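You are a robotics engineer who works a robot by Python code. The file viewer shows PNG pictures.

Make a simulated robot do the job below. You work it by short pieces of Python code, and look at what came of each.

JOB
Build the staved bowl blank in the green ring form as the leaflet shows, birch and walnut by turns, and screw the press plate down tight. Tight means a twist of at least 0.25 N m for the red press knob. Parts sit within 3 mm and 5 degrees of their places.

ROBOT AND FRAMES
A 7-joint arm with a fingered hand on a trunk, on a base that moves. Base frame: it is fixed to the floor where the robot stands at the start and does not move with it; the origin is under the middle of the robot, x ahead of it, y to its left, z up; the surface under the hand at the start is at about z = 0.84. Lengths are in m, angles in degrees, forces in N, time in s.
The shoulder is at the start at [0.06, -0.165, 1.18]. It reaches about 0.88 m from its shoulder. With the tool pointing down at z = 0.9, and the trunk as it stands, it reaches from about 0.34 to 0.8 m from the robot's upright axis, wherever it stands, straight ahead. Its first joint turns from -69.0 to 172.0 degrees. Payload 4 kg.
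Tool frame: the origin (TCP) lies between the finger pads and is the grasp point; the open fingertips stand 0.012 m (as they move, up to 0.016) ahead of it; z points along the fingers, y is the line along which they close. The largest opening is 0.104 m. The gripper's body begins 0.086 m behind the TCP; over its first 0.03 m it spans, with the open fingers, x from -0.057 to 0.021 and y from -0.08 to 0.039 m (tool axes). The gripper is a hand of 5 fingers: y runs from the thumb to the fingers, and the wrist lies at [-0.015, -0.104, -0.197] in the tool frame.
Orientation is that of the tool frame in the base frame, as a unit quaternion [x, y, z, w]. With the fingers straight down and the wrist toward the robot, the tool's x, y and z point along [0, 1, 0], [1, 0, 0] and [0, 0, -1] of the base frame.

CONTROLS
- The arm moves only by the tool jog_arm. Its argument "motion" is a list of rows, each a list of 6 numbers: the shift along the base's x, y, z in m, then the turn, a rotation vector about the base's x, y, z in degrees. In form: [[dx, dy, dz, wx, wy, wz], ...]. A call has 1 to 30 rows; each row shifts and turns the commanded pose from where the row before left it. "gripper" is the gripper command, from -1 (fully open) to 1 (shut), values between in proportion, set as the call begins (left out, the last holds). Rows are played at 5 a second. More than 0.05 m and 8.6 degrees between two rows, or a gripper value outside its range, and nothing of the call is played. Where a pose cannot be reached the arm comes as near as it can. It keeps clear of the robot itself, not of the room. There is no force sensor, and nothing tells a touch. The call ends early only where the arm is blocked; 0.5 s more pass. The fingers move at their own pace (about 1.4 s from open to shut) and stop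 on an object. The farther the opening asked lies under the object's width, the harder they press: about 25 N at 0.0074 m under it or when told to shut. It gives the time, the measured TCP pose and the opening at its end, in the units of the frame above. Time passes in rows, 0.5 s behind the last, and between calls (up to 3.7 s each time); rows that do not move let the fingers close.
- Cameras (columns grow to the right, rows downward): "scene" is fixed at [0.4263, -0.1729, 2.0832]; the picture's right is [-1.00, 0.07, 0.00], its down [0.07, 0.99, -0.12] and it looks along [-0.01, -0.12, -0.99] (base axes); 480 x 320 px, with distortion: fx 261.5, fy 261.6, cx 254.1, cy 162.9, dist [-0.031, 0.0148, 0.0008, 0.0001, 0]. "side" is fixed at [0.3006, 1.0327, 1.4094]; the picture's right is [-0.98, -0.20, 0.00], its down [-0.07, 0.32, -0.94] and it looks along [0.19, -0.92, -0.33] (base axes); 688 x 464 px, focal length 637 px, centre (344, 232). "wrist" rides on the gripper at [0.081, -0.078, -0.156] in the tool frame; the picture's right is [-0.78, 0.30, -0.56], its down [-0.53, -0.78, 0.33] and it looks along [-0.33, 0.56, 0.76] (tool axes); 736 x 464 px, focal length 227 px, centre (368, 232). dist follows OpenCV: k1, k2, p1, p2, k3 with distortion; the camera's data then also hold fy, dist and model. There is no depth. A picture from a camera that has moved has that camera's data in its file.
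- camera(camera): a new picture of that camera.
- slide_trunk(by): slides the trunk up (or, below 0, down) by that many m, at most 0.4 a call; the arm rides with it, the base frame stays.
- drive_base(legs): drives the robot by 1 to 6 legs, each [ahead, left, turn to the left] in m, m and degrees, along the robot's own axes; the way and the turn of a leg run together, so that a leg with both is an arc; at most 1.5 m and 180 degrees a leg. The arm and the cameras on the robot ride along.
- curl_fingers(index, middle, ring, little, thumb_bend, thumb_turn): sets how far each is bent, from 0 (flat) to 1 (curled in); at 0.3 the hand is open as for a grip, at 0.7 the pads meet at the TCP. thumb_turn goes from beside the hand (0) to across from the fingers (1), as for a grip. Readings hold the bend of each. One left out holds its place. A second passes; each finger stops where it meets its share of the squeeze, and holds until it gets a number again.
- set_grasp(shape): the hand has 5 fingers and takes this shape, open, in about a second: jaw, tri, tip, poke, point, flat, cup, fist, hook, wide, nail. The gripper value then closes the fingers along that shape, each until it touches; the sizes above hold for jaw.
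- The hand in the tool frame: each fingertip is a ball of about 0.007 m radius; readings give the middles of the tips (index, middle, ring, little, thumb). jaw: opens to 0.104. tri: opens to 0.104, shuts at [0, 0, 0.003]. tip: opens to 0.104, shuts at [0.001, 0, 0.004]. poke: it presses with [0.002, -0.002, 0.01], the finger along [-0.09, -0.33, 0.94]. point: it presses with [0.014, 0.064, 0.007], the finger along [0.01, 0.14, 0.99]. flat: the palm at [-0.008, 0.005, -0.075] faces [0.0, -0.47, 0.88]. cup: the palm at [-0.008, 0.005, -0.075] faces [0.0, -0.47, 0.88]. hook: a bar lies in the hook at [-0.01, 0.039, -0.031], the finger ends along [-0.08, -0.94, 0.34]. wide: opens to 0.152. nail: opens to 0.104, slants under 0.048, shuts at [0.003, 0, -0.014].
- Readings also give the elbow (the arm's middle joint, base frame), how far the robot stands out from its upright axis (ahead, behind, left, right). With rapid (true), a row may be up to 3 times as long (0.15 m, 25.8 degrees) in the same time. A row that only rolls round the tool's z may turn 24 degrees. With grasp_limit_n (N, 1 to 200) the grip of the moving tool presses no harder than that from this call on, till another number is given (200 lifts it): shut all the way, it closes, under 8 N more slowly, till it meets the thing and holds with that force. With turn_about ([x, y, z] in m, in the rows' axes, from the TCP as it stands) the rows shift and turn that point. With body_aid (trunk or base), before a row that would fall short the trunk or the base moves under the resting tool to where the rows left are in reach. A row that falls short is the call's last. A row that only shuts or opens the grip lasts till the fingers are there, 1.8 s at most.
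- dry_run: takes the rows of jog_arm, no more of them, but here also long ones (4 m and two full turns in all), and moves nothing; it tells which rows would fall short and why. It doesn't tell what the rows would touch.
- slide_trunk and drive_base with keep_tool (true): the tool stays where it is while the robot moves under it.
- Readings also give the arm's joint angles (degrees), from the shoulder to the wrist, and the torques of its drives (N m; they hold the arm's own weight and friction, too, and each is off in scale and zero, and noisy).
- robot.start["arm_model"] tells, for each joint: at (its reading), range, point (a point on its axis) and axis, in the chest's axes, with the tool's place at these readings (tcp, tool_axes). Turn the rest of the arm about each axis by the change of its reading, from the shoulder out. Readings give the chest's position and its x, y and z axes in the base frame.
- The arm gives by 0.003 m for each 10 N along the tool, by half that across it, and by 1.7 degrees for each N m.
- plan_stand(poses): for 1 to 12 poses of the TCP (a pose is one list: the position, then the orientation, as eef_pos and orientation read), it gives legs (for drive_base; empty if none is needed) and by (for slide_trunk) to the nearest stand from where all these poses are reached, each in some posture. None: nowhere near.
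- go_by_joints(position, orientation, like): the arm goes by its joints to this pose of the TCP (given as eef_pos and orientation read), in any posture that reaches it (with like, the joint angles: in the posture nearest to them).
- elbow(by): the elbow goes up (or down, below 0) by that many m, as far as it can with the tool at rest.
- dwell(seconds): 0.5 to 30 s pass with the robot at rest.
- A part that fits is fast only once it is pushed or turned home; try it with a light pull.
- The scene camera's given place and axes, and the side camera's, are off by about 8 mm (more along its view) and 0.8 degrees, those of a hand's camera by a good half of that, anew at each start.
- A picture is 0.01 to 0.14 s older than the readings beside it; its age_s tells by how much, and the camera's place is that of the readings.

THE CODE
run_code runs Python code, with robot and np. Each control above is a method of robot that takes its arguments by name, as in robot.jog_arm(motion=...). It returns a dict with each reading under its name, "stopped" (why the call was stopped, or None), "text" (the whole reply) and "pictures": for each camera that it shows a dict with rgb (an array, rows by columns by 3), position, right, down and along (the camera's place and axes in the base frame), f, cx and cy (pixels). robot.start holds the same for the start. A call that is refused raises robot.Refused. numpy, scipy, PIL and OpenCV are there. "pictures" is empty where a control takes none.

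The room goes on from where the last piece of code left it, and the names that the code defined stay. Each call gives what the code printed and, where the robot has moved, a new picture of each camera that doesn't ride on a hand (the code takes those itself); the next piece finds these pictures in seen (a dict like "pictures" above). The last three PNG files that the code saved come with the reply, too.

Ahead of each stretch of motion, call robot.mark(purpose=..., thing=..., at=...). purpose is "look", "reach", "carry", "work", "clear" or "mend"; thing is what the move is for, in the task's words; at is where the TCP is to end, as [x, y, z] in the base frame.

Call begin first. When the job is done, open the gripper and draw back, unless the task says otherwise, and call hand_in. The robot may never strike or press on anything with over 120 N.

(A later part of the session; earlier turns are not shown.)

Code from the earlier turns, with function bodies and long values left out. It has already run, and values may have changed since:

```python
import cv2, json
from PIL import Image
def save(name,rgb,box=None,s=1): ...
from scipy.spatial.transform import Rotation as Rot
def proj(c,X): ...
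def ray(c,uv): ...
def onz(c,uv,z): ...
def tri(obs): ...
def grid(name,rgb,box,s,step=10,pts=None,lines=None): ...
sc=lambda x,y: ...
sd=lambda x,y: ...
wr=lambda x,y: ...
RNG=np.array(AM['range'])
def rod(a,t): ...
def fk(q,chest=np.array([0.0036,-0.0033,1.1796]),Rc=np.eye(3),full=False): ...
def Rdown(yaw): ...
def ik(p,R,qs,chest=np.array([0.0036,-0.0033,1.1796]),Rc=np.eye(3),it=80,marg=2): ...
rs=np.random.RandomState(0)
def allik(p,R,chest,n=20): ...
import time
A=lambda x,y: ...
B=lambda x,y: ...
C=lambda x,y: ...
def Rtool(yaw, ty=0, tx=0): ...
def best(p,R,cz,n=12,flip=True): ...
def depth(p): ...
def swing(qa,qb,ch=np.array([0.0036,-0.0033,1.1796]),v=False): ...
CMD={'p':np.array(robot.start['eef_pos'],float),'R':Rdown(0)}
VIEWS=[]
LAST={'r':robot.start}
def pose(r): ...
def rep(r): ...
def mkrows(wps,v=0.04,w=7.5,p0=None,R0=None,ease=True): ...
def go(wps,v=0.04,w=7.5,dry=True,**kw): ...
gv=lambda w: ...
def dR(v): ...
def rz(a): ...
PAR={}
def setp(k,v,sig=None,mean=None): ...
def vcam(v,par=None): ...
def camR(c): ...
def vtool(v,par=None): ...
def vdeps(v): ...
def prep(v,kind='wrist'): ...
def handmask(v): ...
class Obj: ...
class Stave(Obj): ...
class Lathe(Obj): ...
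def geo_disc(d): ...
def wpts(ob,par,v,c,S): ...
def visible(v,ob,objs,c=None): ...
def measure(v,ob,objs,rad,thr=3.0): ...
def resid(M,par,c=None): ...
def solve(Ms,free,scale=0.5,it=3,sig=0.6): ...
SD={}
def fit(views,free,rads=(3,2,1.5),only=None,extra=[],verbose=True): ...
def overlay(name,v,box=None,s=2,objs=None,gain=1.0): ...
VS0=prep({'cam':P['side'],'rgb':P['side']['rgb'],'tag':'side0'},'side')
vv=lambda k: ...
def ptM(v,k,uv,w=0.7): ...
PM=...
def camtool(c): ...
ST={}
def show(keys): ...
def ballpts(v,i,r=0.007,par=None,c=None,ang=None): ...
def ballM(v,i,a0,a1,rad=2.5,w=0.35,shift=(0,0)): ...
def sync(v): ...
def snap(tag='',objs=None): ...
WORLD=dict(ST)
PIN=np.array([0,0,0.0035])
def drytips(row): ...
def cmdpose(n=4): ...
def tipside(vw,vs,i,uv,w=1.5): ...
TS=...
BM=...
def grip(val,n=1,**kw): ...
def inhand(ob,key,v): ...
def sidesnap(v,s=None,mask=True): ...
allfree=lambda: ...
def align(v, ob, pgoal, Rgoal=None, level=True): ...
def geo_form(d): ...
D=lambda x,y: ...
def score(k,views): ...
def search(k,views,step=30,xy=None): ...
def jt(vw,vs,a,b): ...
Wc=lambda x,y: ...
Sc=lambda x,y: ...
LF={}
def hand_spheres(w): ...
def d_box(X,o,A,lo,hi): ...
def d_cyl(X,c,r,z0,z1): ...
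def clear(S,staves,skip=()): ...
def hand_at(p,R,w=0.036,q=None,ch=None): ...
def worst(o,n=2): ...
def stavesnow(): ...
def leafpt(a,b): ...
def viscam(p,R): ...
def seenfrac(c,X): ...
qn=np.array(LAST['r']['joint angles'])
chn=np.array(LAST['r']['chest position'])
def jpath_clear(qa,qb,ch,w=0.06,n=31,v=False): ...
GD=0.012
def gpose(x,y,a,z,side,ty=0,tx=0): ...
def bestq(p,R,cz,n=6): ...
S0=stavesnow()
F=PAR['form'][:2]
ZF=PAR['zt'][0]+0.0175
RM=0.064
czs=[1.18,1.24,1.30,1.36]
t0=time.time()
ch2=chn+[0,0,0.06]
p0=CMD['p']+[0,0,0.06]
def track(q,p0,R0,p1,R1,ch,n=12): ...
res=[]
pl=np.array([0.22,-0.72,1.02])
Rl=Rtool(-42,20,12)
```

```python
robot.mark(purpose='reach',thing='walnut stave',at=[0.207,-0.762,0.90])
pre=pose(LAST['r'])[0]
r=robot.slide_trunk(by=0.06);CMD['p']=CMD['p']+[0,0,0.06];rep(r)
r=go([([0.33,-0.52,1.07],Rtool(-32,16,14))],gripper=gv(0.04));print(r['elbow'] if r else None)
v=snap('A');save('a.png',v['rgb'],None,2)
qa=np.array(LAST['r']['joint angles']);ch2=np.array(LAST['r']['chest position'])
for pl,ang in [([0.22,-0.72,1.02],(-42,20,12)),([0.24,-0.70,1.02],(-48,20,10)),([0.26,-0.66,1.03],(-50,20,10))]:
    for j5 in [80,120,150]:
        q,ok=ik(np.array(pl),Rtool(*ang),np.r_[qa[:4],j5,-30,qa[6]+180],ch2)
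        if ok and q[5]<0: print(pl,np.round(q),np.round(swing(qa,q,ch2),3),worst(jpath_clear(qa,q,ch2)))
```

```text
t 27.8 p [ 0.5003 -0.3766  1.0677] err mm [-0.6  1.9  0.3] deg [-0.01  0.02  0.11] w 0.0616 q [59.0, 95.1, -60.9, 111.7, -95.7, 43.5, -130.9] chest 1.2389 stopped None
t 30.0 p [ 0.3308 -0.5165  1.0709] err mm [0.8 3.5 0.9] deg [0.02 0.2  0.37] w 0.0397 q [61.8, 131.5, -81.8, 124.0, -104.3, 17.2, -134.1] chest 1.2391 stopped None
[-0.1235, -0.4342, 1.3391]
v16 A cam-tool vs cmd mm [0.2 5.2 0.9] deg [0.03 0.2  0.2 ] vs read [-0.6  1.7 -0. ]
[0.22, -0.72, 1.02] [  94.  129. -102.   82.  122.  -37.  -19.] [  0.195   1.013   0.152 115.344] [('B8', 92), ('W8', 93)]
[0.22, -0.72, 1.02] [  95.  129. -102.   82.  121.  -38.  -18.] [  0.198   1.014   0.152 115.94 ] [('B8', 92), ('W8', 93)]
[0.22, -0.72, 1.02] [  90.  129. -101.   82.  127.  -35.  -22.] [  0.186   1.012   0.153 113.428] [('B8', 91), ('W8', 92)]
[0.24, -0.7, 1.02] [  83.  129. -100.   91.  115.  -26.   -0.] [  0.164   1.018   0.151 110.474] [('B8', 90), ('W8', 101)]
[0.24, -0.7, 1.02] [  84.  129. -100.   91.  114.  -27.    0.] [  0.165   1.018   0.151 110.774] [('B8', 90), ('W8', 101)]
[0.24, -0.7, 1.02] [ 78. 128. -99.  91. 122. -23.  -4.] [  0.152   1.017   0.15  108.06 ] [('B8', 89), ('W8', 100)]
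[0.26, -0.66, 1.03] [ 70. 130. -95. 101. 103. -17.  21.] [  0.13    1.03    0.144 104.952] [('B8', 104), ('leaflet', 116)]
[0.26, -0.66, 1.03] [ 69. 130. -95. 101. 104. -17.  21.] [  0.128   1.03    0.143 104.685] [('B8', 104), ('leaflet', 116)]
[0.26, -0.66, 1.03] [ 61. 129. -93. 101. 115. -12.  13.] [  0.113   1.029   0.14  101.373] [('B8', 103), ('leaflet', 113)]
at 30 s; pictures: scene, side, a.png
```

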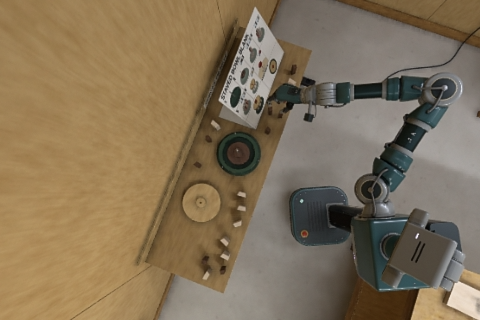

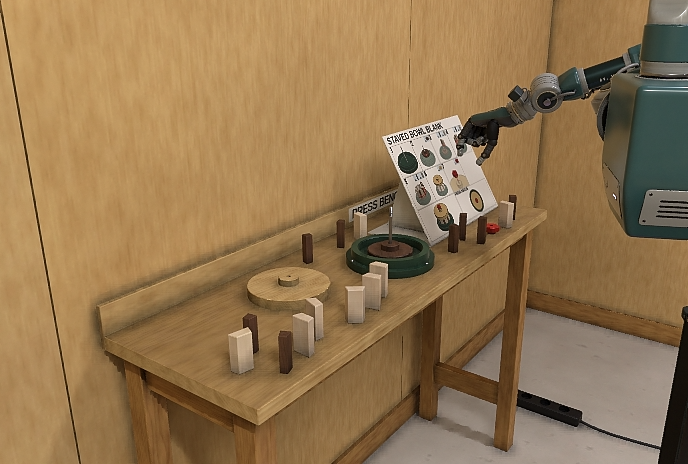

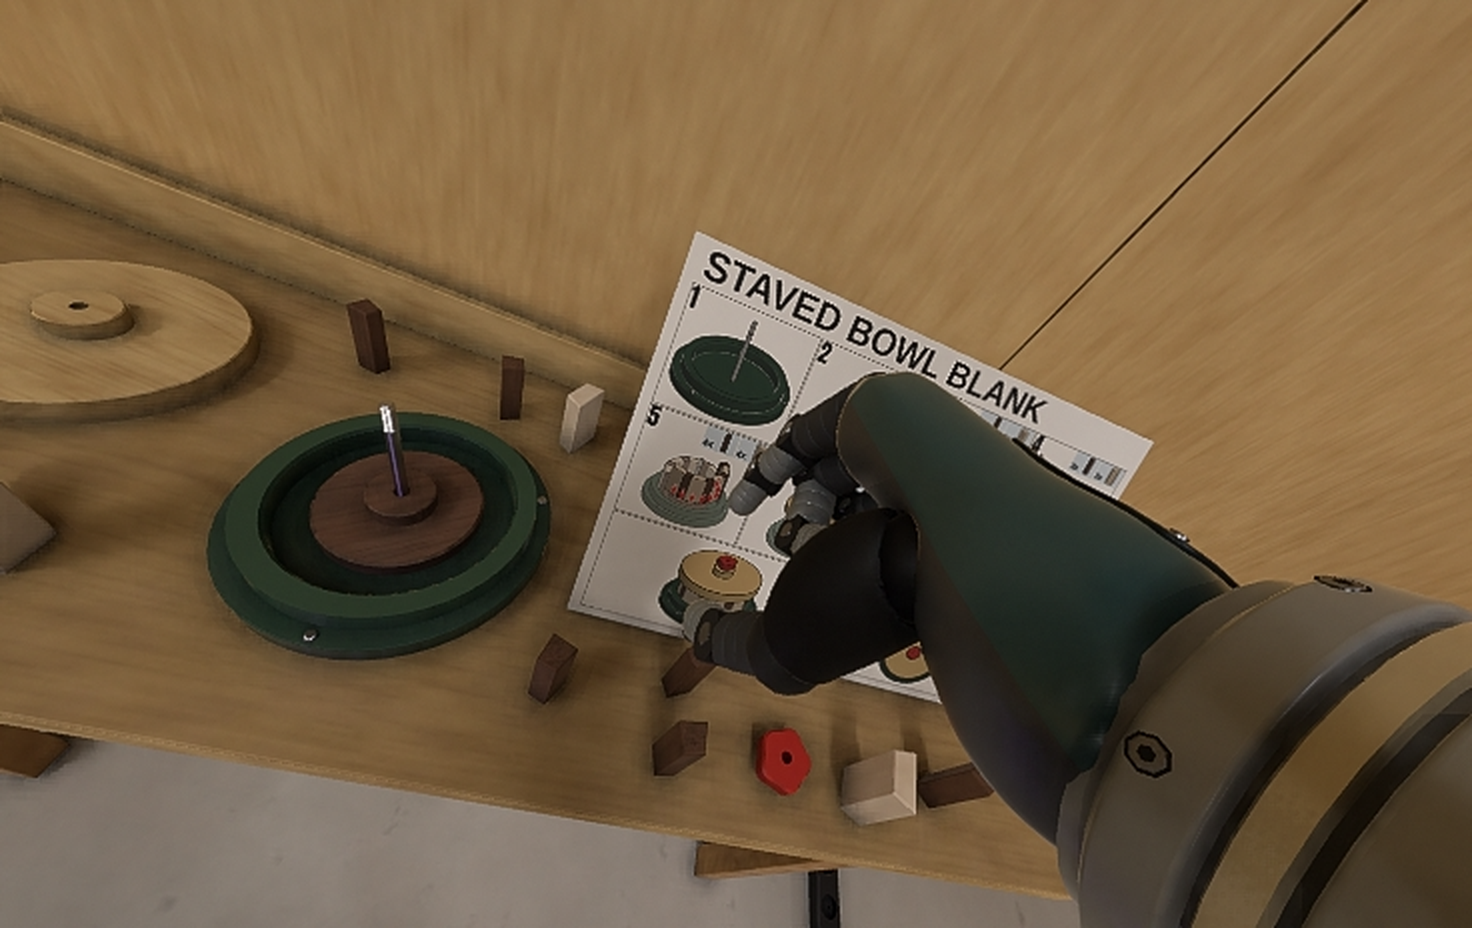

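```python
pl=np.array([0.24,-0.715,1.015]);Rl=Rtool(-47,20,10)
q,ok=ik(pl,Rl,[78,128,-99,91,122,-23,-4],ch2);print(ok,np.round(q),np.round(swing(qa,q,ch2),3),worst(jpath_clear(qa,q,ch2)))
r=robot.go_by_joints(position=pl.tolist(),orientation=Rot.from_matrix(Rl).as_quat().tolist(),like=q.tolist())
CMD['p']=pl;CMD['R']=Rl;rep(r)
v=snap('look');save('a.png',v['rgb'],None,2)
def rectify(v,box=(0,1,0,1),W=1500):
    c=vcam(v);a=np.linspace(box[0],box[1],W);Hh=int(W*(box[3]-box[2])*0.3/((box[1]-box[0])*0.426));b=np.linspace(box[3],box[2],Hh)
    aa,bb=np.meshgrid(a,b);X=LF['BL']+np.outer(aa.ravel(),LF['BR']-LF['BL'])+np.outer(bb.ravel(),LF['TL']-LF['BL'])
    u=(proj(c,X)-0.5).reshape(Hh,W,2).astype(np.float32);return cv2.remap(v['rgb'],u[...,0],u[...,1],cv2.INTER_CUBIC)
Image.fromarray(rectify(v)).save('b.png')
```

```text
True [  82.  126. -101.   86.  123.  -27.   -9.] [  0.163   1.011   0.156 109.854] [('B8', 84), ('W8', 90)]
t 35.5 p [ 0.2383 -0.7151  1.015 ] err mm [-1.7 -0.1  0. ] deg [-0.21 -0.03  0.12] w 0.0397 q [82.2, 127.4, -99.7, 87.1, 121.9, -27.0, -8.0] chest 1.2373 stopped None
v17 look cam-tool vs cmd mm [ 0.8 -0.5 -3.5] deg [-0.2   0.08  0.23] vs read [ 2.5 -0.4 -3.5]
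at 36 s; pictures: scene, side, a.png, b.png
```

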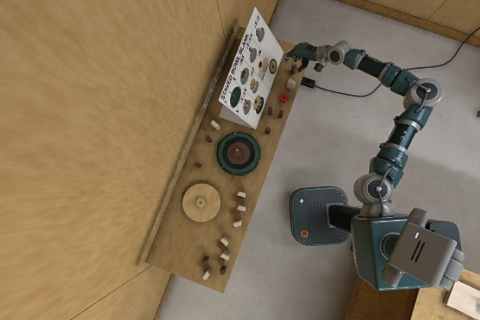

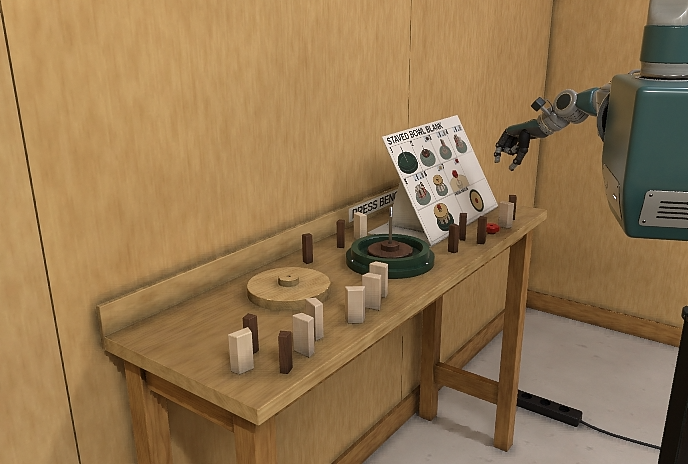

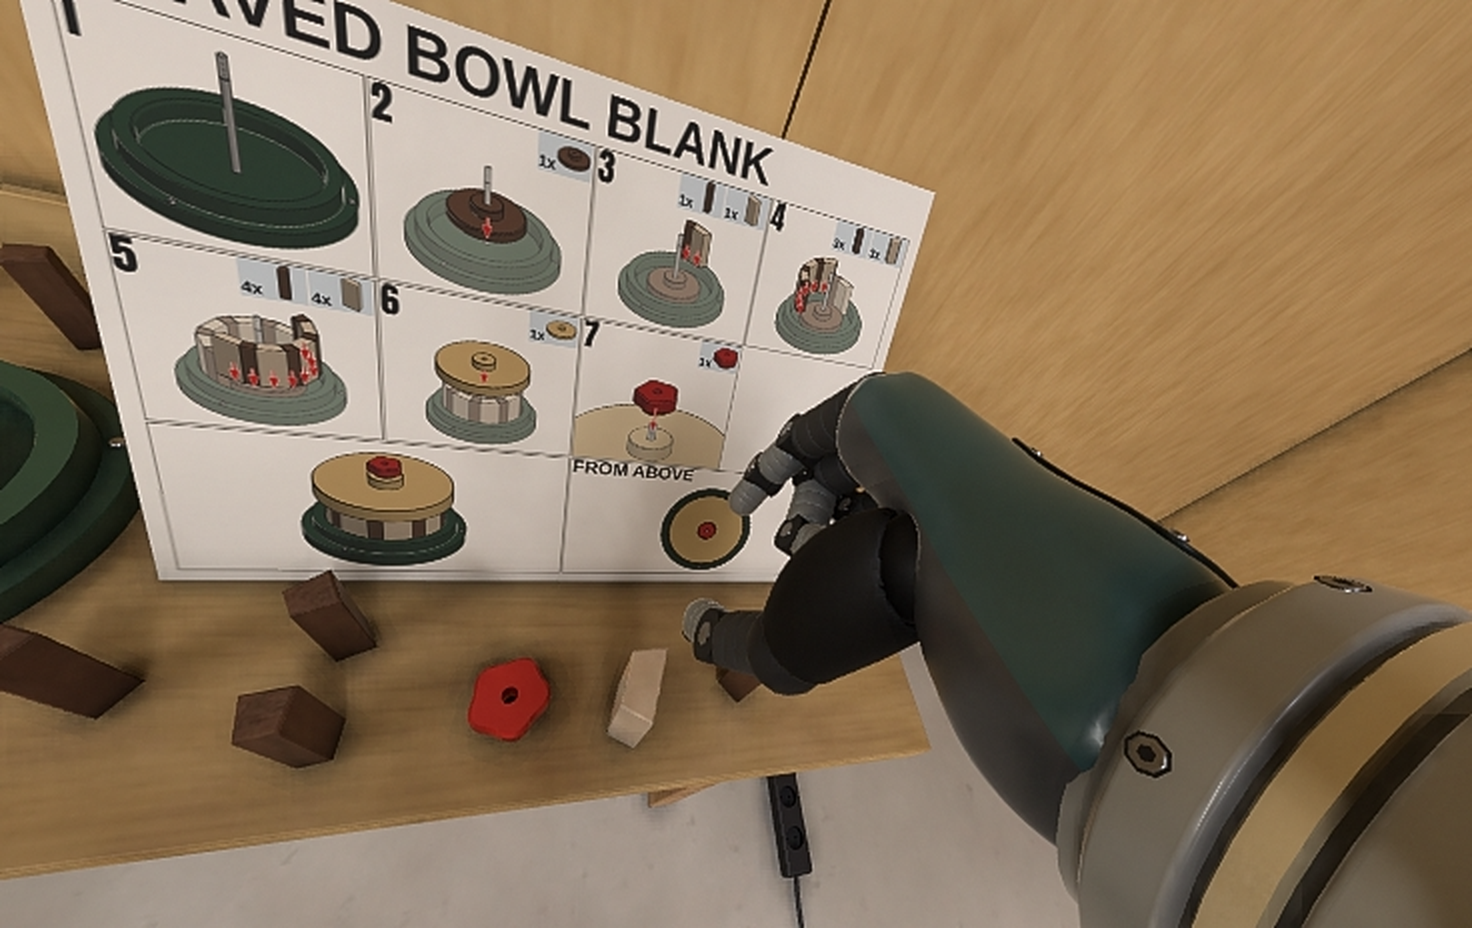

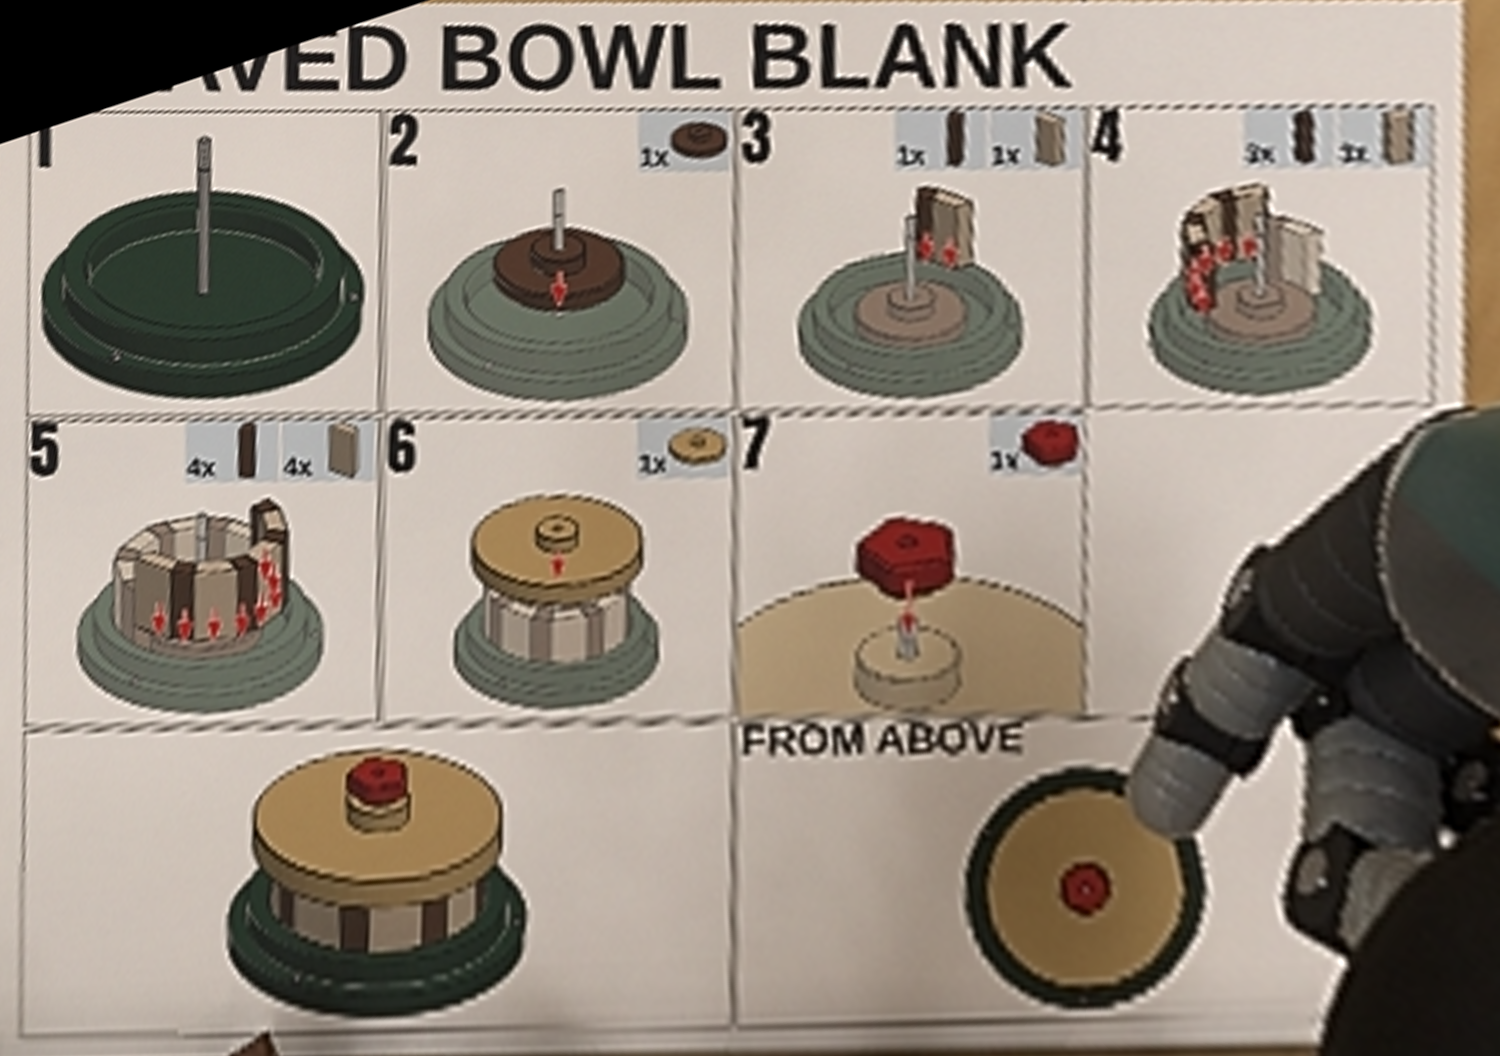

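```python
v16,v17=VIEWS[16],VIEWS[17]
for x in (v16,v17): fit([x],[x['id']],rads=(4,3,2,1.5),only=[o for o in x['objs'] if o.key not in ('W5','W7','B8','W8')])
show(['v16','v17'])
for k in ['W5','W6','W7','B8','W8']: search(k,[VIEWS[0],VIEWS[9],v16,v17,VS0])
F=PAR['form'][:2];zs=PAR['zt'][0]+0.019
for vw,uv in [(VIEWS[14],(200+419/4,160+1029/4)),(v16,wr(310,635)),(v16,wr(543,499)),(VIEWS[1],wr(884,734)),(VIEWS[0],(330.4,279.1)),(VIEWS[0],(303.6,361.7))]:
    X=onz(vcam(vw),uv,zs);print('screw',np.linalg.norm(X[:2]-F),np.degrees(np.arctan2(*(X[:2]-F)[::-1])))
X,e=tri([(vcam(v16),wr(786,758)),(vcam(v17),wr(509,694))]);print('knob hole',X,e)
overlay('a.png',v17,(0,260,400,400),4,gain=1.4);overlay('b.png',v16,(240,290,510,430),5.5,gain=1.4)
```

```text
n 788 med 0.18
n 181 med 0.22
v16 [-0.57 -1.37  0.15 -0.05 -0.07  0.06] +- [0.2  0.23 0.3  0.05 0.05 0.03]
v17 [-0.13 -0.11  0.55  0.01 -0.08 -0.  ] +- [0.33 0.26 0.66 0.07 0.07 0.03]
   W5 0.759 196 [ 0.3559 -0.4695] -41.5
   W5 0.563 222 [ 0.3561 -0.4707] 57.1
   W5 0.521 227 [ 0.3571 -0.4698] -140.7
   W6 0.695 162 [ 0.3371 -0.5647] -82.6
   W6 0.624 141 [ 0.3381 -0.5664] 179.8
   W6 0.529 144 [ 0.3394 -0.5648] 95.0
   W7 0.765 172 [ 0.289  -0.5457] -16.2
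   W7 0.589 146 [ 0.2902 -0.547 ] 85.2
   W7 0.553 197 [ 0.2905 -0.5449] -111.5
   B8 0.731 154 [ 0.2285 -0.6901] -128.7
   B8 0.502 117 [ 0.2247 -0.6871] 48.7
   B8 0.397 157 [ 0.2286 -0.6879] 101.7
   W8 0.862 55 [ 0.2081 -0.765 ] -169.8
   W8 0.791 57 [ 0.2076 -0.7632] 10.5
   W8 0.661 46 [ 0.208  -0.7654] 92.6
screw 0.09851760145894135 155.69273520003208
screw 0.09902261393128794 155.77391701970294
screw 0.09946562857271901 -84.11295541924396
screw 0.09915542686951671 36.41919740639537
screw 0.09844824170714696 36.7450082288482
screw 0.1010559049928912 154.9940111911372
knob hole [ 0.265  -0.6309  0.8601] [array([ 0. , -0.5]), array([-0.1,  0.7])]
at 36 s; pictures: a.png, b.png
```

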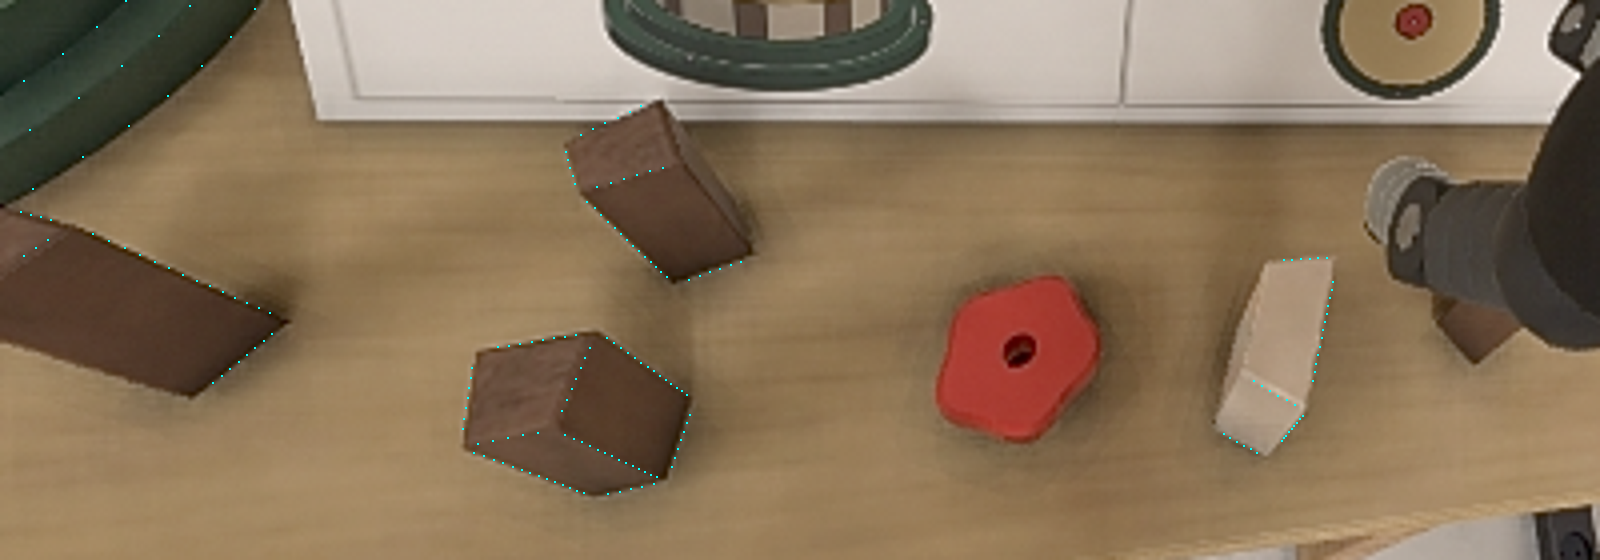

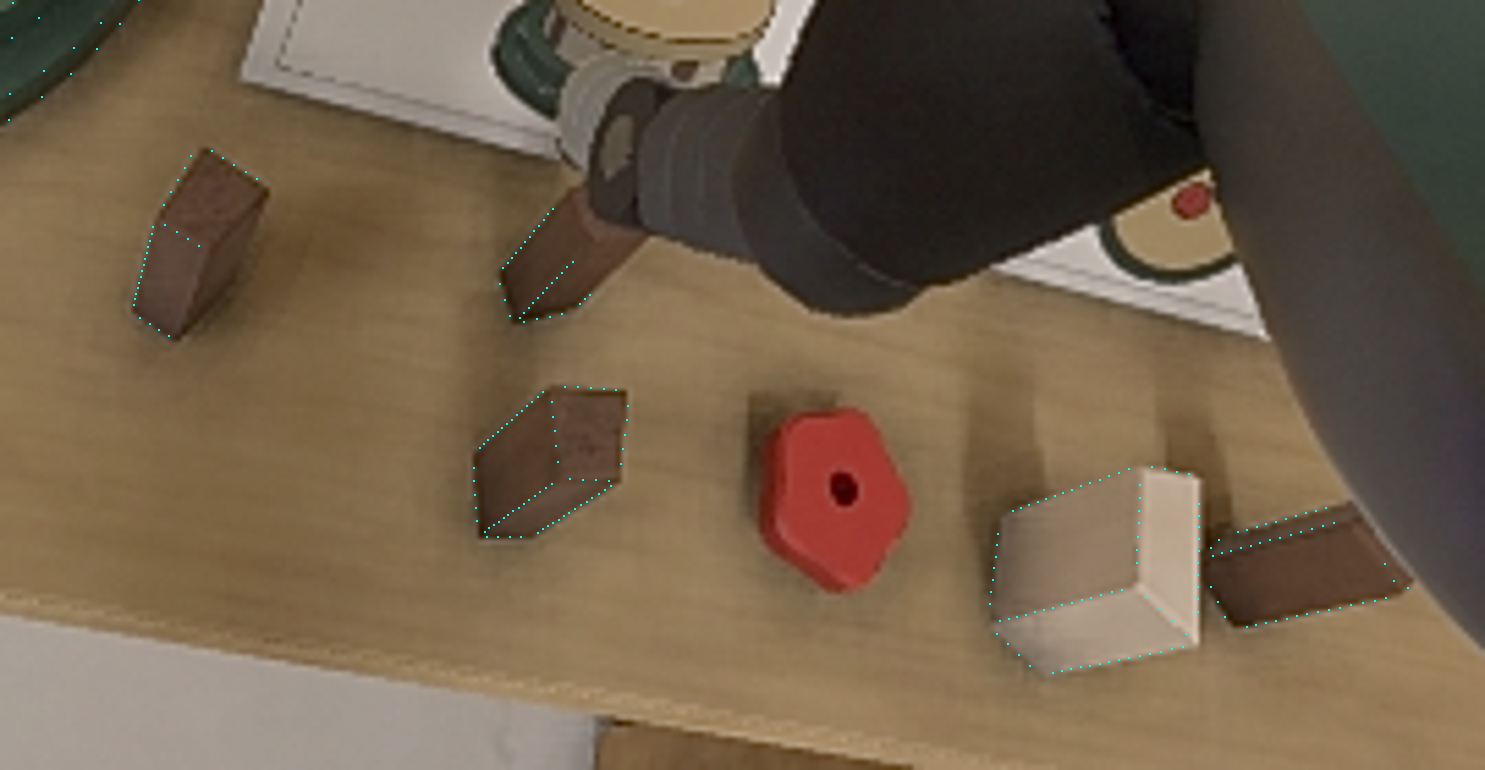

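```python
A0=-24.1;CZ=1.24
def slotpose(i,rad=None):
    a=np.radians(A0+22.5*i);r=(0.0635 if i%2==0 else 0.0645) if rad is None else rad
    F=PAR['form'][:2];return (F[0]+r*np.cos(a),F[1]+r*np.sin(a),a,PAR['zt'][0]+PAR['form.d'][0])
S0=stavesnow();t0=time.time()
leans=[(-20,0),(-10,0),(0,0),(10,0),(20,0),(30,0),(0,10),(15,10)]
PK={};PL={}
for k in S0:
    for side in 'IO':
        yaw=(np.degrees(S0[k][2])+(0 if side=='I' else 180)+180)%360-180
        if abs(yaw)>150: continue
        row=[]
        for l in leans:
            p,R=gpose(*S0[k],side,*l);o=clear(hand_at(p,R,0.036),S0,skip=[k,'table']);m=round(bestq(p,R,CZ,4)[1]);row.append((m,worst(o,1)[0][1]))
        PK[k,side]=row
        if max(m for m,c in row)>0: print(k,side,round(yaw),row)
for i in range(16):
    for side in 'IO':
        yaw=(A0+22.5*i+(0 if side=='I' else 180)+180)%360-180
        if abs(yaw)>125: continue
        row=[]
        for l in leans:
            p,R=gpose(*slotpose(i),side,*l);o=clear(hand_at(p,R,0.032),{},skip=['form','table']);m=round(bestq(p,R,CZ,4)[1]);row.append((m,worst(o,1)[0][1]))
        PL[i,side]=row;print('slot',i,side,round(yaw),row)
print(time.time()-t0)
```

```text
B1 I -36 [(-1, 29), (-1, 23), (2, 17), (12, 10), (16, 4), (25, -3), (-1, 22), (15, 12)]
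W1 I -88 [(-1, 22), (-1, 21), (-1, 19), (-1, 17), (3, 14), (6, 10), (-1, 23), (-1, 22)]
W1 O 92 [(38, 12), (34, 14), (29, 16), (21, 17), (-1, 8), (-1, -3), (32, 11), (17, 13)]
W2 O 72 [(35, 5), (33, 9), (28, 12), (-1, 14), (-1, 16), (-1, 16), (32, 14), (-1, 16)]
B2 I 60 [(46, 11), (47, 9), (45, 7), (45, 4), (43, 1), (40, -2), (51, 3), (49, -2)]
B3 I 41 [(45, 9), (47, 13), (51, 16), (56, 19), (56, 21), (56, 21), (46, 18), (54, 21)]
B3 O -139 [(-1, 20), (-1, 18), (2, 16), (-1, 12), (3, 9), (3, 5), (-1, 14), (-1, 8)]
B4 I -75 [(3, 29), (3, 28), (3, 24), (10, 18), (4, 12), (4, 6), (3, 30), (4, 22)]
B4 O 105 [(45, 18), (52, 20), (43, 22), (31, 24), (26, 15), (14, 6), (46, 17), (33, 22)]
B5 I 76 [(30, 6), (36, 7), (44, 7), (36, 7), (47, 7), (37, 7), (45, 2), (40, 2)]
B5 O -104 [(9, 10), (10, 10), (-1, 10), (-1, 10), (-1, 9), (8, 9), (-1, 7), (-1, 5)]
B6 I 70 [(29, 10), (36, 11), (43, 11), (52, 12), (41, 12), (38, 12), (45, 16), (47, 16)]
B6 O -110 [(5, 9), (5, 9), (2, 8), (-1, 8), (4, 7), (13, 6), (-1, 3), (2, 3)]
W3 I 45 [(64, 41), (53, 32), (37, 23), (-1, 5), (-1, -26), (-1, -54), (40, 26), (-1, 0)]
W3 O -135 [(-1, -104), (-1, -80), (-1, -53), (-1, -24), (-1, 7), (14, 39), (-1, -63), (-1, -19)]
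W4 O -89 [(-1, -30), (25, -7), (26, 19), (37, 15), (40, 9), (39, 4), (20, 29), (29, 19)]
B7 I -135 [(-1, -97), (-1, -73), (-1, -46), (14, -16), (12, 14), (13, 12), (-1, -56), (15, -12)]
B7 O 45 [(58, -33), (43, -53), (16, -64), (-1, -33), (-1, -18), (-1, -47), (-1, -64), (-1, -16)]
W5 I -42 [(21, 48), (21, 48), (21, 38), (23, 27), (26, 18), (30, 10), (17, 45), (21, 29)]
W5 O 138 [(12, 32), (19, 26), (17, 17), (14, 7), (9, 6), (4, 16), (5, -21), (5, -32)]
W6 I -83 [(26, 25), (36, 25), (34, 23), (31, 17), (29, 12), (21, 8), (31, 21), (25, 11)]
W6 O 97 [(17, 16), (26, 20), (16, 23), (14, 1), (9, -29), (2, -60), (12, 4), (-1, -38)]
W7 I -16 [(24, 2), (28, 1), (32, 1), (30, 1), (29, 1), (21, 2), (27, 5), (23, 5)]
B8 I -129 [(23, 1), (32, 26), (43, 29), (32, 32), (9, 35), (2, 37), (36, 34), (24, 36)]
B8 O 51 [(2, 33), (7, 31), (-1, 28), (-1, 26), (-1, 23), (-1, 19), (-1, 25), (-1, 19)]
W8 O 10 [(25, 30), (19, 36), (24, 40), (-1, 43), (-1, 43), (-1, 36), (2, 42), (-1, 45)]
slot 0 I -24 [(39, 13), (46, 7), (46, 4), (47, 5), (50, 10), (53, 16), (40, -5), (43, 0)]
slot 1 I -2 [(43, 13), (45, 8), (49, 5), (53, 6), (59, 11), (61, 15), (44, -4), (51, 1)]
slot 2 I 21 [(40, 13), (46, 7), (52, 4), (60, 5), (52, 10), (42, -16), (49, -5), (61, 0)]
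slot 3 I 43 [(41, 13), (48, 8), (57, 5), (54, 6), (46, 11), (38, -8), (56, -4), (44, 1)]
slot 4 I 66 [(44, 13), (52, 7), (49, 4), (43, 5), (36, 10), (13, 16), (44, -5), (37, 0)]
slot 4 O -114 [(5, 15), (3, 12), (15, 11), (4, 11), (2, 13), (2, 15), (8, 18), (3, 18)]
slot 5 I 88 [(49, 13), (44, 8), (42, 5), (34, 6), (20, 11), (15, 17), (36, -4), (18, 1)]
slot 5 O -92 [(3, 16), (3, 13), (10, 12), (11, 12), (6, 13), (14, 16), (3, 19), (9, 19)]
slot 6 I 111 [(42, 13), (38, 7), (34, 4), (21, 5), (12, 10), (6, 16), (27, -5), (14, 0)]
slot 6 O -69 [(4, 15), (2, 12), (23, 11), (24, 11), (20, 13), (17, 15), (14, 18), (20, 18)]
slot 7 O -47 [(10, 16), (23, 13), (21, 12), (19, 12), (17, 13), (18, 16), (17, 19), (15, 19)]
slot 8 O -24 [(20, 15), (19, 12), (20, 11), (21, 11), (24, 13), (27, 15), (15, 18), (18, 18)]
slot 9 O -2 [(19, 16), (21, 13), (25, 12), (30, 12), (36, 13), (31, 16), (22, 19), (30, 19)]
slot 10 O 21 [(25, 15), (30, 12), (37, 11), (44, 11), (51, 13), (47, 15), (36, 18), (17, 18)]
slot 11 O 43 [(36, 16), (44, 13), (47, 12), (44, 12), (39, 11), (32, -17), (20, 19), (25, 18)]
slot 12 I -114 [(3, 13), (8, 7), (2, 4), (3, 5), (10, 10), (9, 16), (11, -5), (3, 0)]
slot 12 O 66 [(48, 15), (52, 12), (45, 11), (37, -11), (20, -46), (10, -64), (35, 7), (27, -39)]
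slot 13 I -92 [(4, 13), (7, 8), (15, 5), (18, 6), (28, 11), (31, 17), (9, -4), (16, 1)]
slot 13 O 88 [(42, 16), (30, -5), (29, -33), (18, -62), (7, -43), (-1, -9), (24, -55), (-1, -44)]
slot 14 I -69 [(16, 13), (17, 7), (34, 4), (39, 5), (37, 10), (35, 16), (21, -5), (36, 0)]
slot 14 O 111 [(25, -38), (20, -54), (13, -34), (4, -3), (-1, -7), (-1, -28), (-1, -35), (-1, -25)]
slot 15 I -47 [(30, 13), (34, 8), (46, 5), (43, 6), (42, 11), (43, 16), (40, -4), (38, 1)]
8.973933458328247
at 36 s; pictures: none, as the robot has not moved
```

```python
Ms=fit([VIEWS[i] for i in (0,1,2,3,4,5,9,14,15,16,17)]+[VS0],allfree()+['disc3','disc.h'],rads=(2,1.5,1.2),extra=PM+BM+TS)
show(['he','zt','H','B.d','W.d','form','form.d','B8','W8'])
def pathcheck(wps,w=0.036,skip=(),held=None,staves=None):
    staves=stavesnow() if staves is None else staves
    p0,R0=CMD['p'],CMD['R'];q=np.array(LAST['r']['joint angles']);ch=np.array(LAST['r']['chest position']);m={};mh={}
    for wp in wps:
        p1=np.array(wp[0],float);R1=R0 if wp[1] is None else wp[1];rv=Rot.from_matrix(R1@R0.T).as_rotvec()
        n=int(max(np.linalg.norm(p1-p0)/0.012,np.degrees(np.linalg.norm(rv))/5))+1
        for s in np.linspace(0,1,n+1)[1:]:
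            p=p0+(p1-p0)*s;R=dR(rv*s)@R0;q,ok=ik(p,R,q,ch,it=15)
            for k,x in clear(hand_at(p,R,w,q,ch),staves,skip).items(): m[k]=min(m.get(k,9),x)
            if held is not None:
                S=held.copy();S[:,:3]=S[:,:3]@R.T+p
                for k,x in clear(S,staves,skip).items(): mh[k]=min(mh.get(k,9),x)
        p0,R0=p1,R1
    print('clear',worst(m,3),'held',worst(mh,3),'q~',np.round(q))
    return m,mh
def smooth(p0,R0,pts,R1,v=0.045,w=8.0,yawrot=None,rs_=(0.0,1.0),tail=(0.55,0.3)):
    # waypoints along a rounded polyline, with eased speed; rotation spread over the part rs_ of the way
    P_=np.array([p0]+list(pts),float)
    for _ in range(3):
        if len(P_)>2:
            Q=[P_[0]]
            for i in range(len(P_)-1):
                a,b=P_[i],P_[i+1]
                if i>0: Q.append(a*0.75+b*0.25)
                if i<len(P_)-2: Q.append(a*0.25+b*0.75)
            P_=np.array(Q+[P_[-1]])
    L=np.r_[0,np.cumsum(np.linalg.norm(np.diff(P_,axis=0),axis=1))]
    y0=np.arctan2(R0[1,1],R0[0,1]);y1=np.arctan2(R1[1,1],R1[0,1]);dy=y1-y0 if yawrot is None else np.radians(yawrot)
    T0=rz(-y0)@R0;T1=rz(-y1)@R1;tv=Rot.from_matrix(T1@T0.T).as_rotvec();ang=np.degrees(np.hypot(dy,np.linalg.norm(tv)))
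    ss=np.linspace(0,1,201);rr=np.clip((ss-rs_[0])/(rs_[1]-rs_[0]),0,1)
    cost=np.r_[0,np.cumsum(np.maximum(np.diff(ss)*L[-1]/v,np.diff(rr)*ang/w))]
    n=max(0,int(np.ceil(cost[-1]-0.5-sum(tail))));wt=np.r_[0.5,np.ones(n),tail];cc=np.cumsum(wt)/wt.sum()*cost[-1];out=[]
    for c in cc:
        s=np.interp(c,cost,ss);t=np.interp(s,ss,rr)
        out.append((np.array([np.interp(s*L[-1],L,P_[:,j]) for j in range(3)]),rz(y0+dy*t)@dR(tv*t)@T0,0.0499))
    return out
def gos(wps,**kw): return go(wps,w=8.55,**kw)
k='B8';p,R=gpose(*stavesnow()[k],'I',5,0)
robot.mark(purpose='reach',thing='birch stave',at=p.tolist())
wps=smooth(CMD['p'],CMD['R'],[p+[0,0,0.085],p+[0,0,0.04]],R,rs_=(0,0.8))
m,_=pathcheck(wps)
if min(m.values())>0.012:
    r=gos(wps,gripper=gv(0.037))
    v=snap('hoverB8');Ms=fit([v],[v['id']],rads=(3,2,1.5));show([v['id']]);overlay('a.png',v,None,2,gain=1.3)
```

```text
n 7180 med 0.156
he [-2.56  3.7   4.22 -0.09 -0.01  0.3 ] +- [0.55 0.61 0.53 0.04 0.04 0.06]
zt [839.08] +- [0.7]
H [68.37] +- [0.11]
B.d [38.59 28.41 17.81] +- [0.09 0.1  0.06]
W.d [19.31 14.06 18.54] +- [0.08 0.11 0.07]
form [ 500.46 -376.21   -0.  ] +- [0.57 0.67 1.15]
form.d [ 17.12 104.91  16.93  91.89  77.38  37.02   3.96 135.86  75.4    2.92] +- [0.22 0.12 0.19 0.11 0.09 0.14 0.08 3.   0.09 0.16]
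B8 [ 229.12 -690.32 -128.62] +- [0.74 0.94 0.57]
W8 [ 209.42 -764.25 -166.32] +- [0.88 1.32 2.66]
clear [('B8', 24), ('W8', 44), ('table', 88)] held [] q~ [-58. 145. -54.  93. 162. -14.  95.]
t 39.6 p [ 0.2302 -0.692   0.9387] err mm [ 1.3 -1.9 -0.2] deg [ 0.01 -0.1   0.05] w 0.0376 q [-56.5, 144.6, -53.9, 93.9, 155.2, -13.2, 101.1] chest 1.2396 stopped None
v18 hoverB8 cam-tool vs cmd mm [ 2.  -2.7 -2.5] deg [ 0.05 -0.04  0.06] vs read [ 0.7 -0.8 -2.3]
n 138 med 0.453
v18 [-0.99  0.76 -0.04 -0.01  0.02 -0.06] +- [0.28 0.18 0.54 0.09 0.09 0.09]
at 40 s; pictures: scene, side, a.png
```

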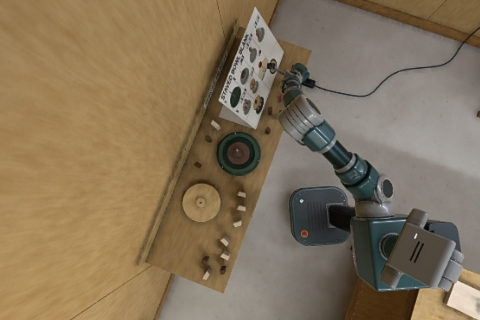

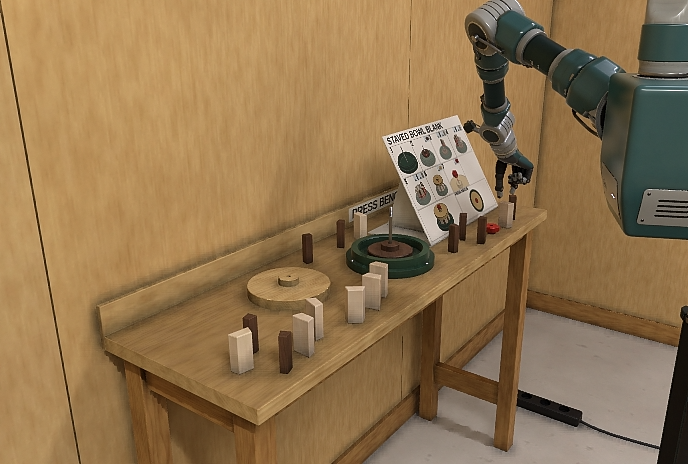

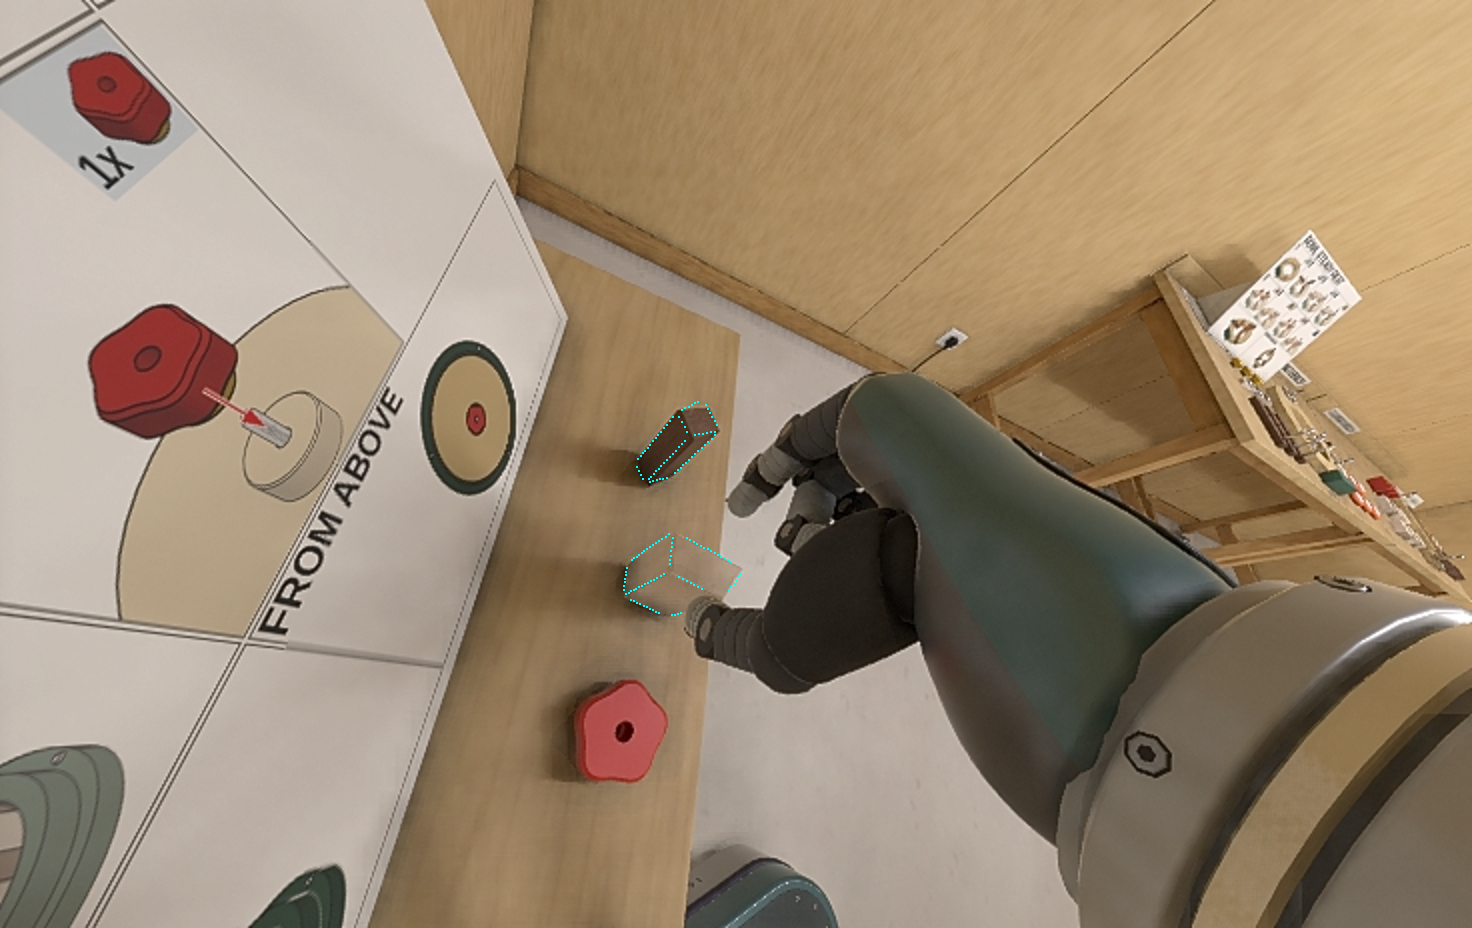

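```python
CAL=[VIEWS[i] for i in (0,1,2,3,4,5,9,14,15,16,17,18)]
Ms=fit(CAL+[VS0],allfree()+['disc3','disc.h'],rads=(2.5,1.5,1.2),extra=PM+BM+TS)
show(['he','v17','v18','zt','B8','W8'])
search('W8',[VIEWS[16],VIEWS[17],VIEWS[18],VS0])
def relerr(v,ob):
    # stave's grasp point and heading in the tool frame
    p,R=ob.frame(PAR,v);pt,Rt=vtool(v);g=p+R@[0,0,PAR['H'][0]-GD];return Rt.T@(g-pt)-PIN,Rt.T@R
def correct(v,p,R):
    pt,Rt=vtool(v);return CMD['p']+(p-pt),R@Rt.T@CMD['R']
p,R=gpose(*stavesnow()[k],'I',5,0);pn,Rn=correct(v,p,R);print(pn-p)
r=go([(pn+[0,0,0.014],Rn,0.014),(pn,Rn,0.007)])
v=snap('atB8');Ms=fit([v],[v['id']],rads=(3,2,1.5));show([v['id']]);print(relerr(v,ST[k]))
overlay('a.png',v,(260,170,460,400),5,gain=1.3)
```

```text
n 7294 med 0.154
he [-2.92  4.02  4.34 -0.09 -0.01  0.29] +- [0.44 0.48 0.49 0.04 0.04 0.06]
v17 [-0.08  0.3   1.58 -0.02 -0.01 -0.05] +- [0.57 0.58 0.51 0.07 0.06 0.05]
v18 [-0.18  0.34  0.38 -0.03 -0.01 -0.01] +- [0.78 0.68 0.74 0.09 0.09 0.09]
zt [838.76] +- [0.61]
B8 [ 229.34 -690.91 -128.15] +- [0.59 0.67 0.47]
W8 [ 209.29 -765.79 -170.36] +- [0.72 0.81 1.75]
   W8 0.772 107 [ 0.2086 -0.7635] 8.4
   W8 0.722 108 [ 0.2103 -0.7641] 106.9
   W8 0.599 137 [ 0.2076 -0.7652] -76.8
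[-0.0018  0.0024  0.0021]
t 40.9 p [ 0.2283 -0.6899  0.8993] err mm [ 1.  -1.5 -1.4] deg [ 0.13  0.18 -0.02] w 0.0376 q [-62.1, 142.1, -49.6, 92.1, 147.3, -11.1, 110.9] chest 1.2392 stopped None
v19 atB8 cam-tool vs cmd mm [ 1.  -2.  -0.9] deg [ 0.13  0.13 -0.01] vs read [-0.  -0.5  0.5]
n 160 med 0.121
v19 [ 0.72 -0.8  -0.26  0.02  0.    0.  ] +- [0.19 0.11 0.33 0.08 0.09 0.08]
(array([-0.0003, -0.0005,  0.0009]), array([[ 0.0008,  0.9965,  0.0832],
       [ 1.    , -0.0008,  0.0002],
       [ 0.0003,  0.0832, -0.9965]]))
at 41 s; pictures: scene, side, a.png
```

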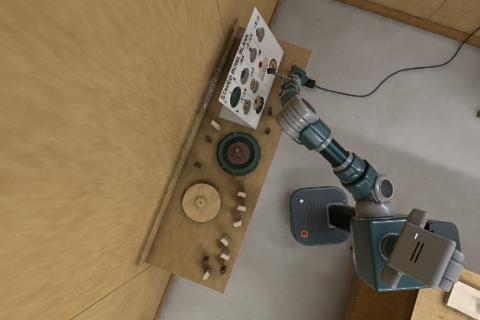

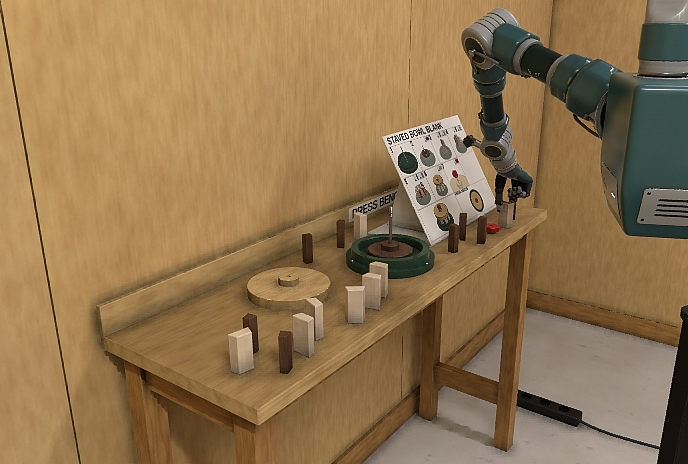

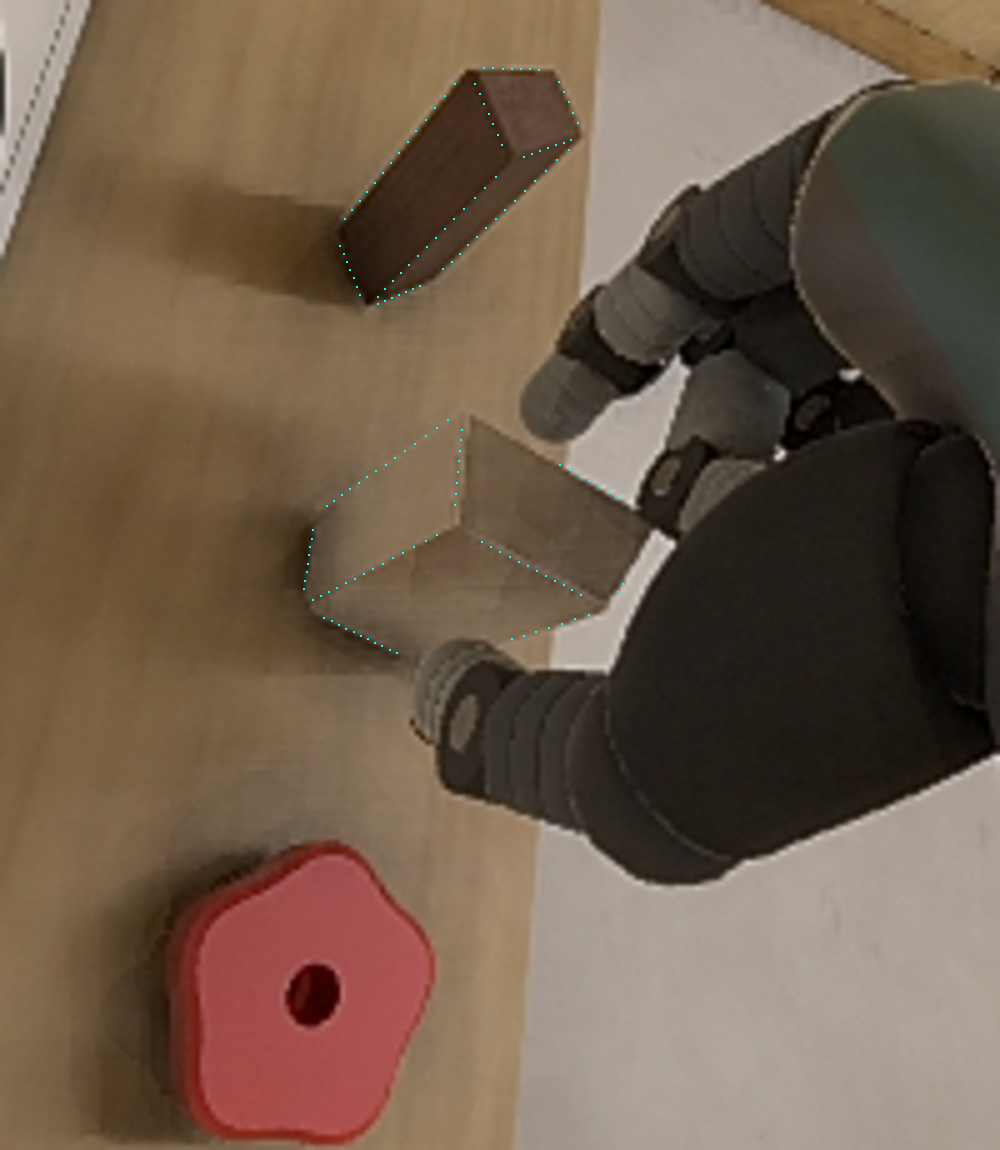

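```python
v19=v
r=grip(1,1,grasp_limit_n=8)
def takeinhand(k,v):
    o=inhand(ST[k],k+'.h',v);del WORLD[k];return o
def rep_hand(v,o):
    p,R=o.frame(PAR,v);pt,Rt=vtool(v);g=Rt.T@(p+R@[0,0,PAR['H'][0]-GD]-pt)
    print('grip pt in tool',np.round(g*1000,1),'turn in hand',np.round(np.degrees(PAR[o.key][3:]),2),'+-',np.round(SD[o.key]*([1000]*3+[57.3]*3),2))
HO=takeinhand(k,v19)
v=snap('gripB8',list(WORLD.values())+[HO]);Ms=fit([v],[v['id'],HO.key],rads=(3,2,1.5));show([v['id']]);rep_hand(v,HO)
overlay('a.png',v,(280,220,440,340),8,gain=1.3)
```

```text
t 42.8 p [ 0.228  -0.6899  0.8998] err mm [ 0.7 -1.5 -0.9] deg [ 0.13  0.18 -0.02] w 0.0141 q [-62.0, 142.2, -49.7, 92.1, 147.3, -11.1, 110.8] chest 1.2392 stopped None
[0.0009, 0.014, 0.0038] [0.0001, -0.0146, 0.0033]
v20 gripB8 cam-tool vs cmd mm [ 0.8 -2.  -0.4] deg [ 0.12  0.13 -0.05] vs read [ 0.1 -0.5  0.5]
n 143 med 0.106
v20 [ 1.15 -0.08 -0.78  0.   -0.    0.01] +- [0.46 0.35 0.59 0.09 0.1  0.1 ]
grip pt in tool [-1.3  1.4  7.1] turn in hand [ 2.53  0.95 -0.65] +- [0.54 0.49 1.54 0.32 0.3  0.58]
at 43 s; pictures: scene, side, a.png
```

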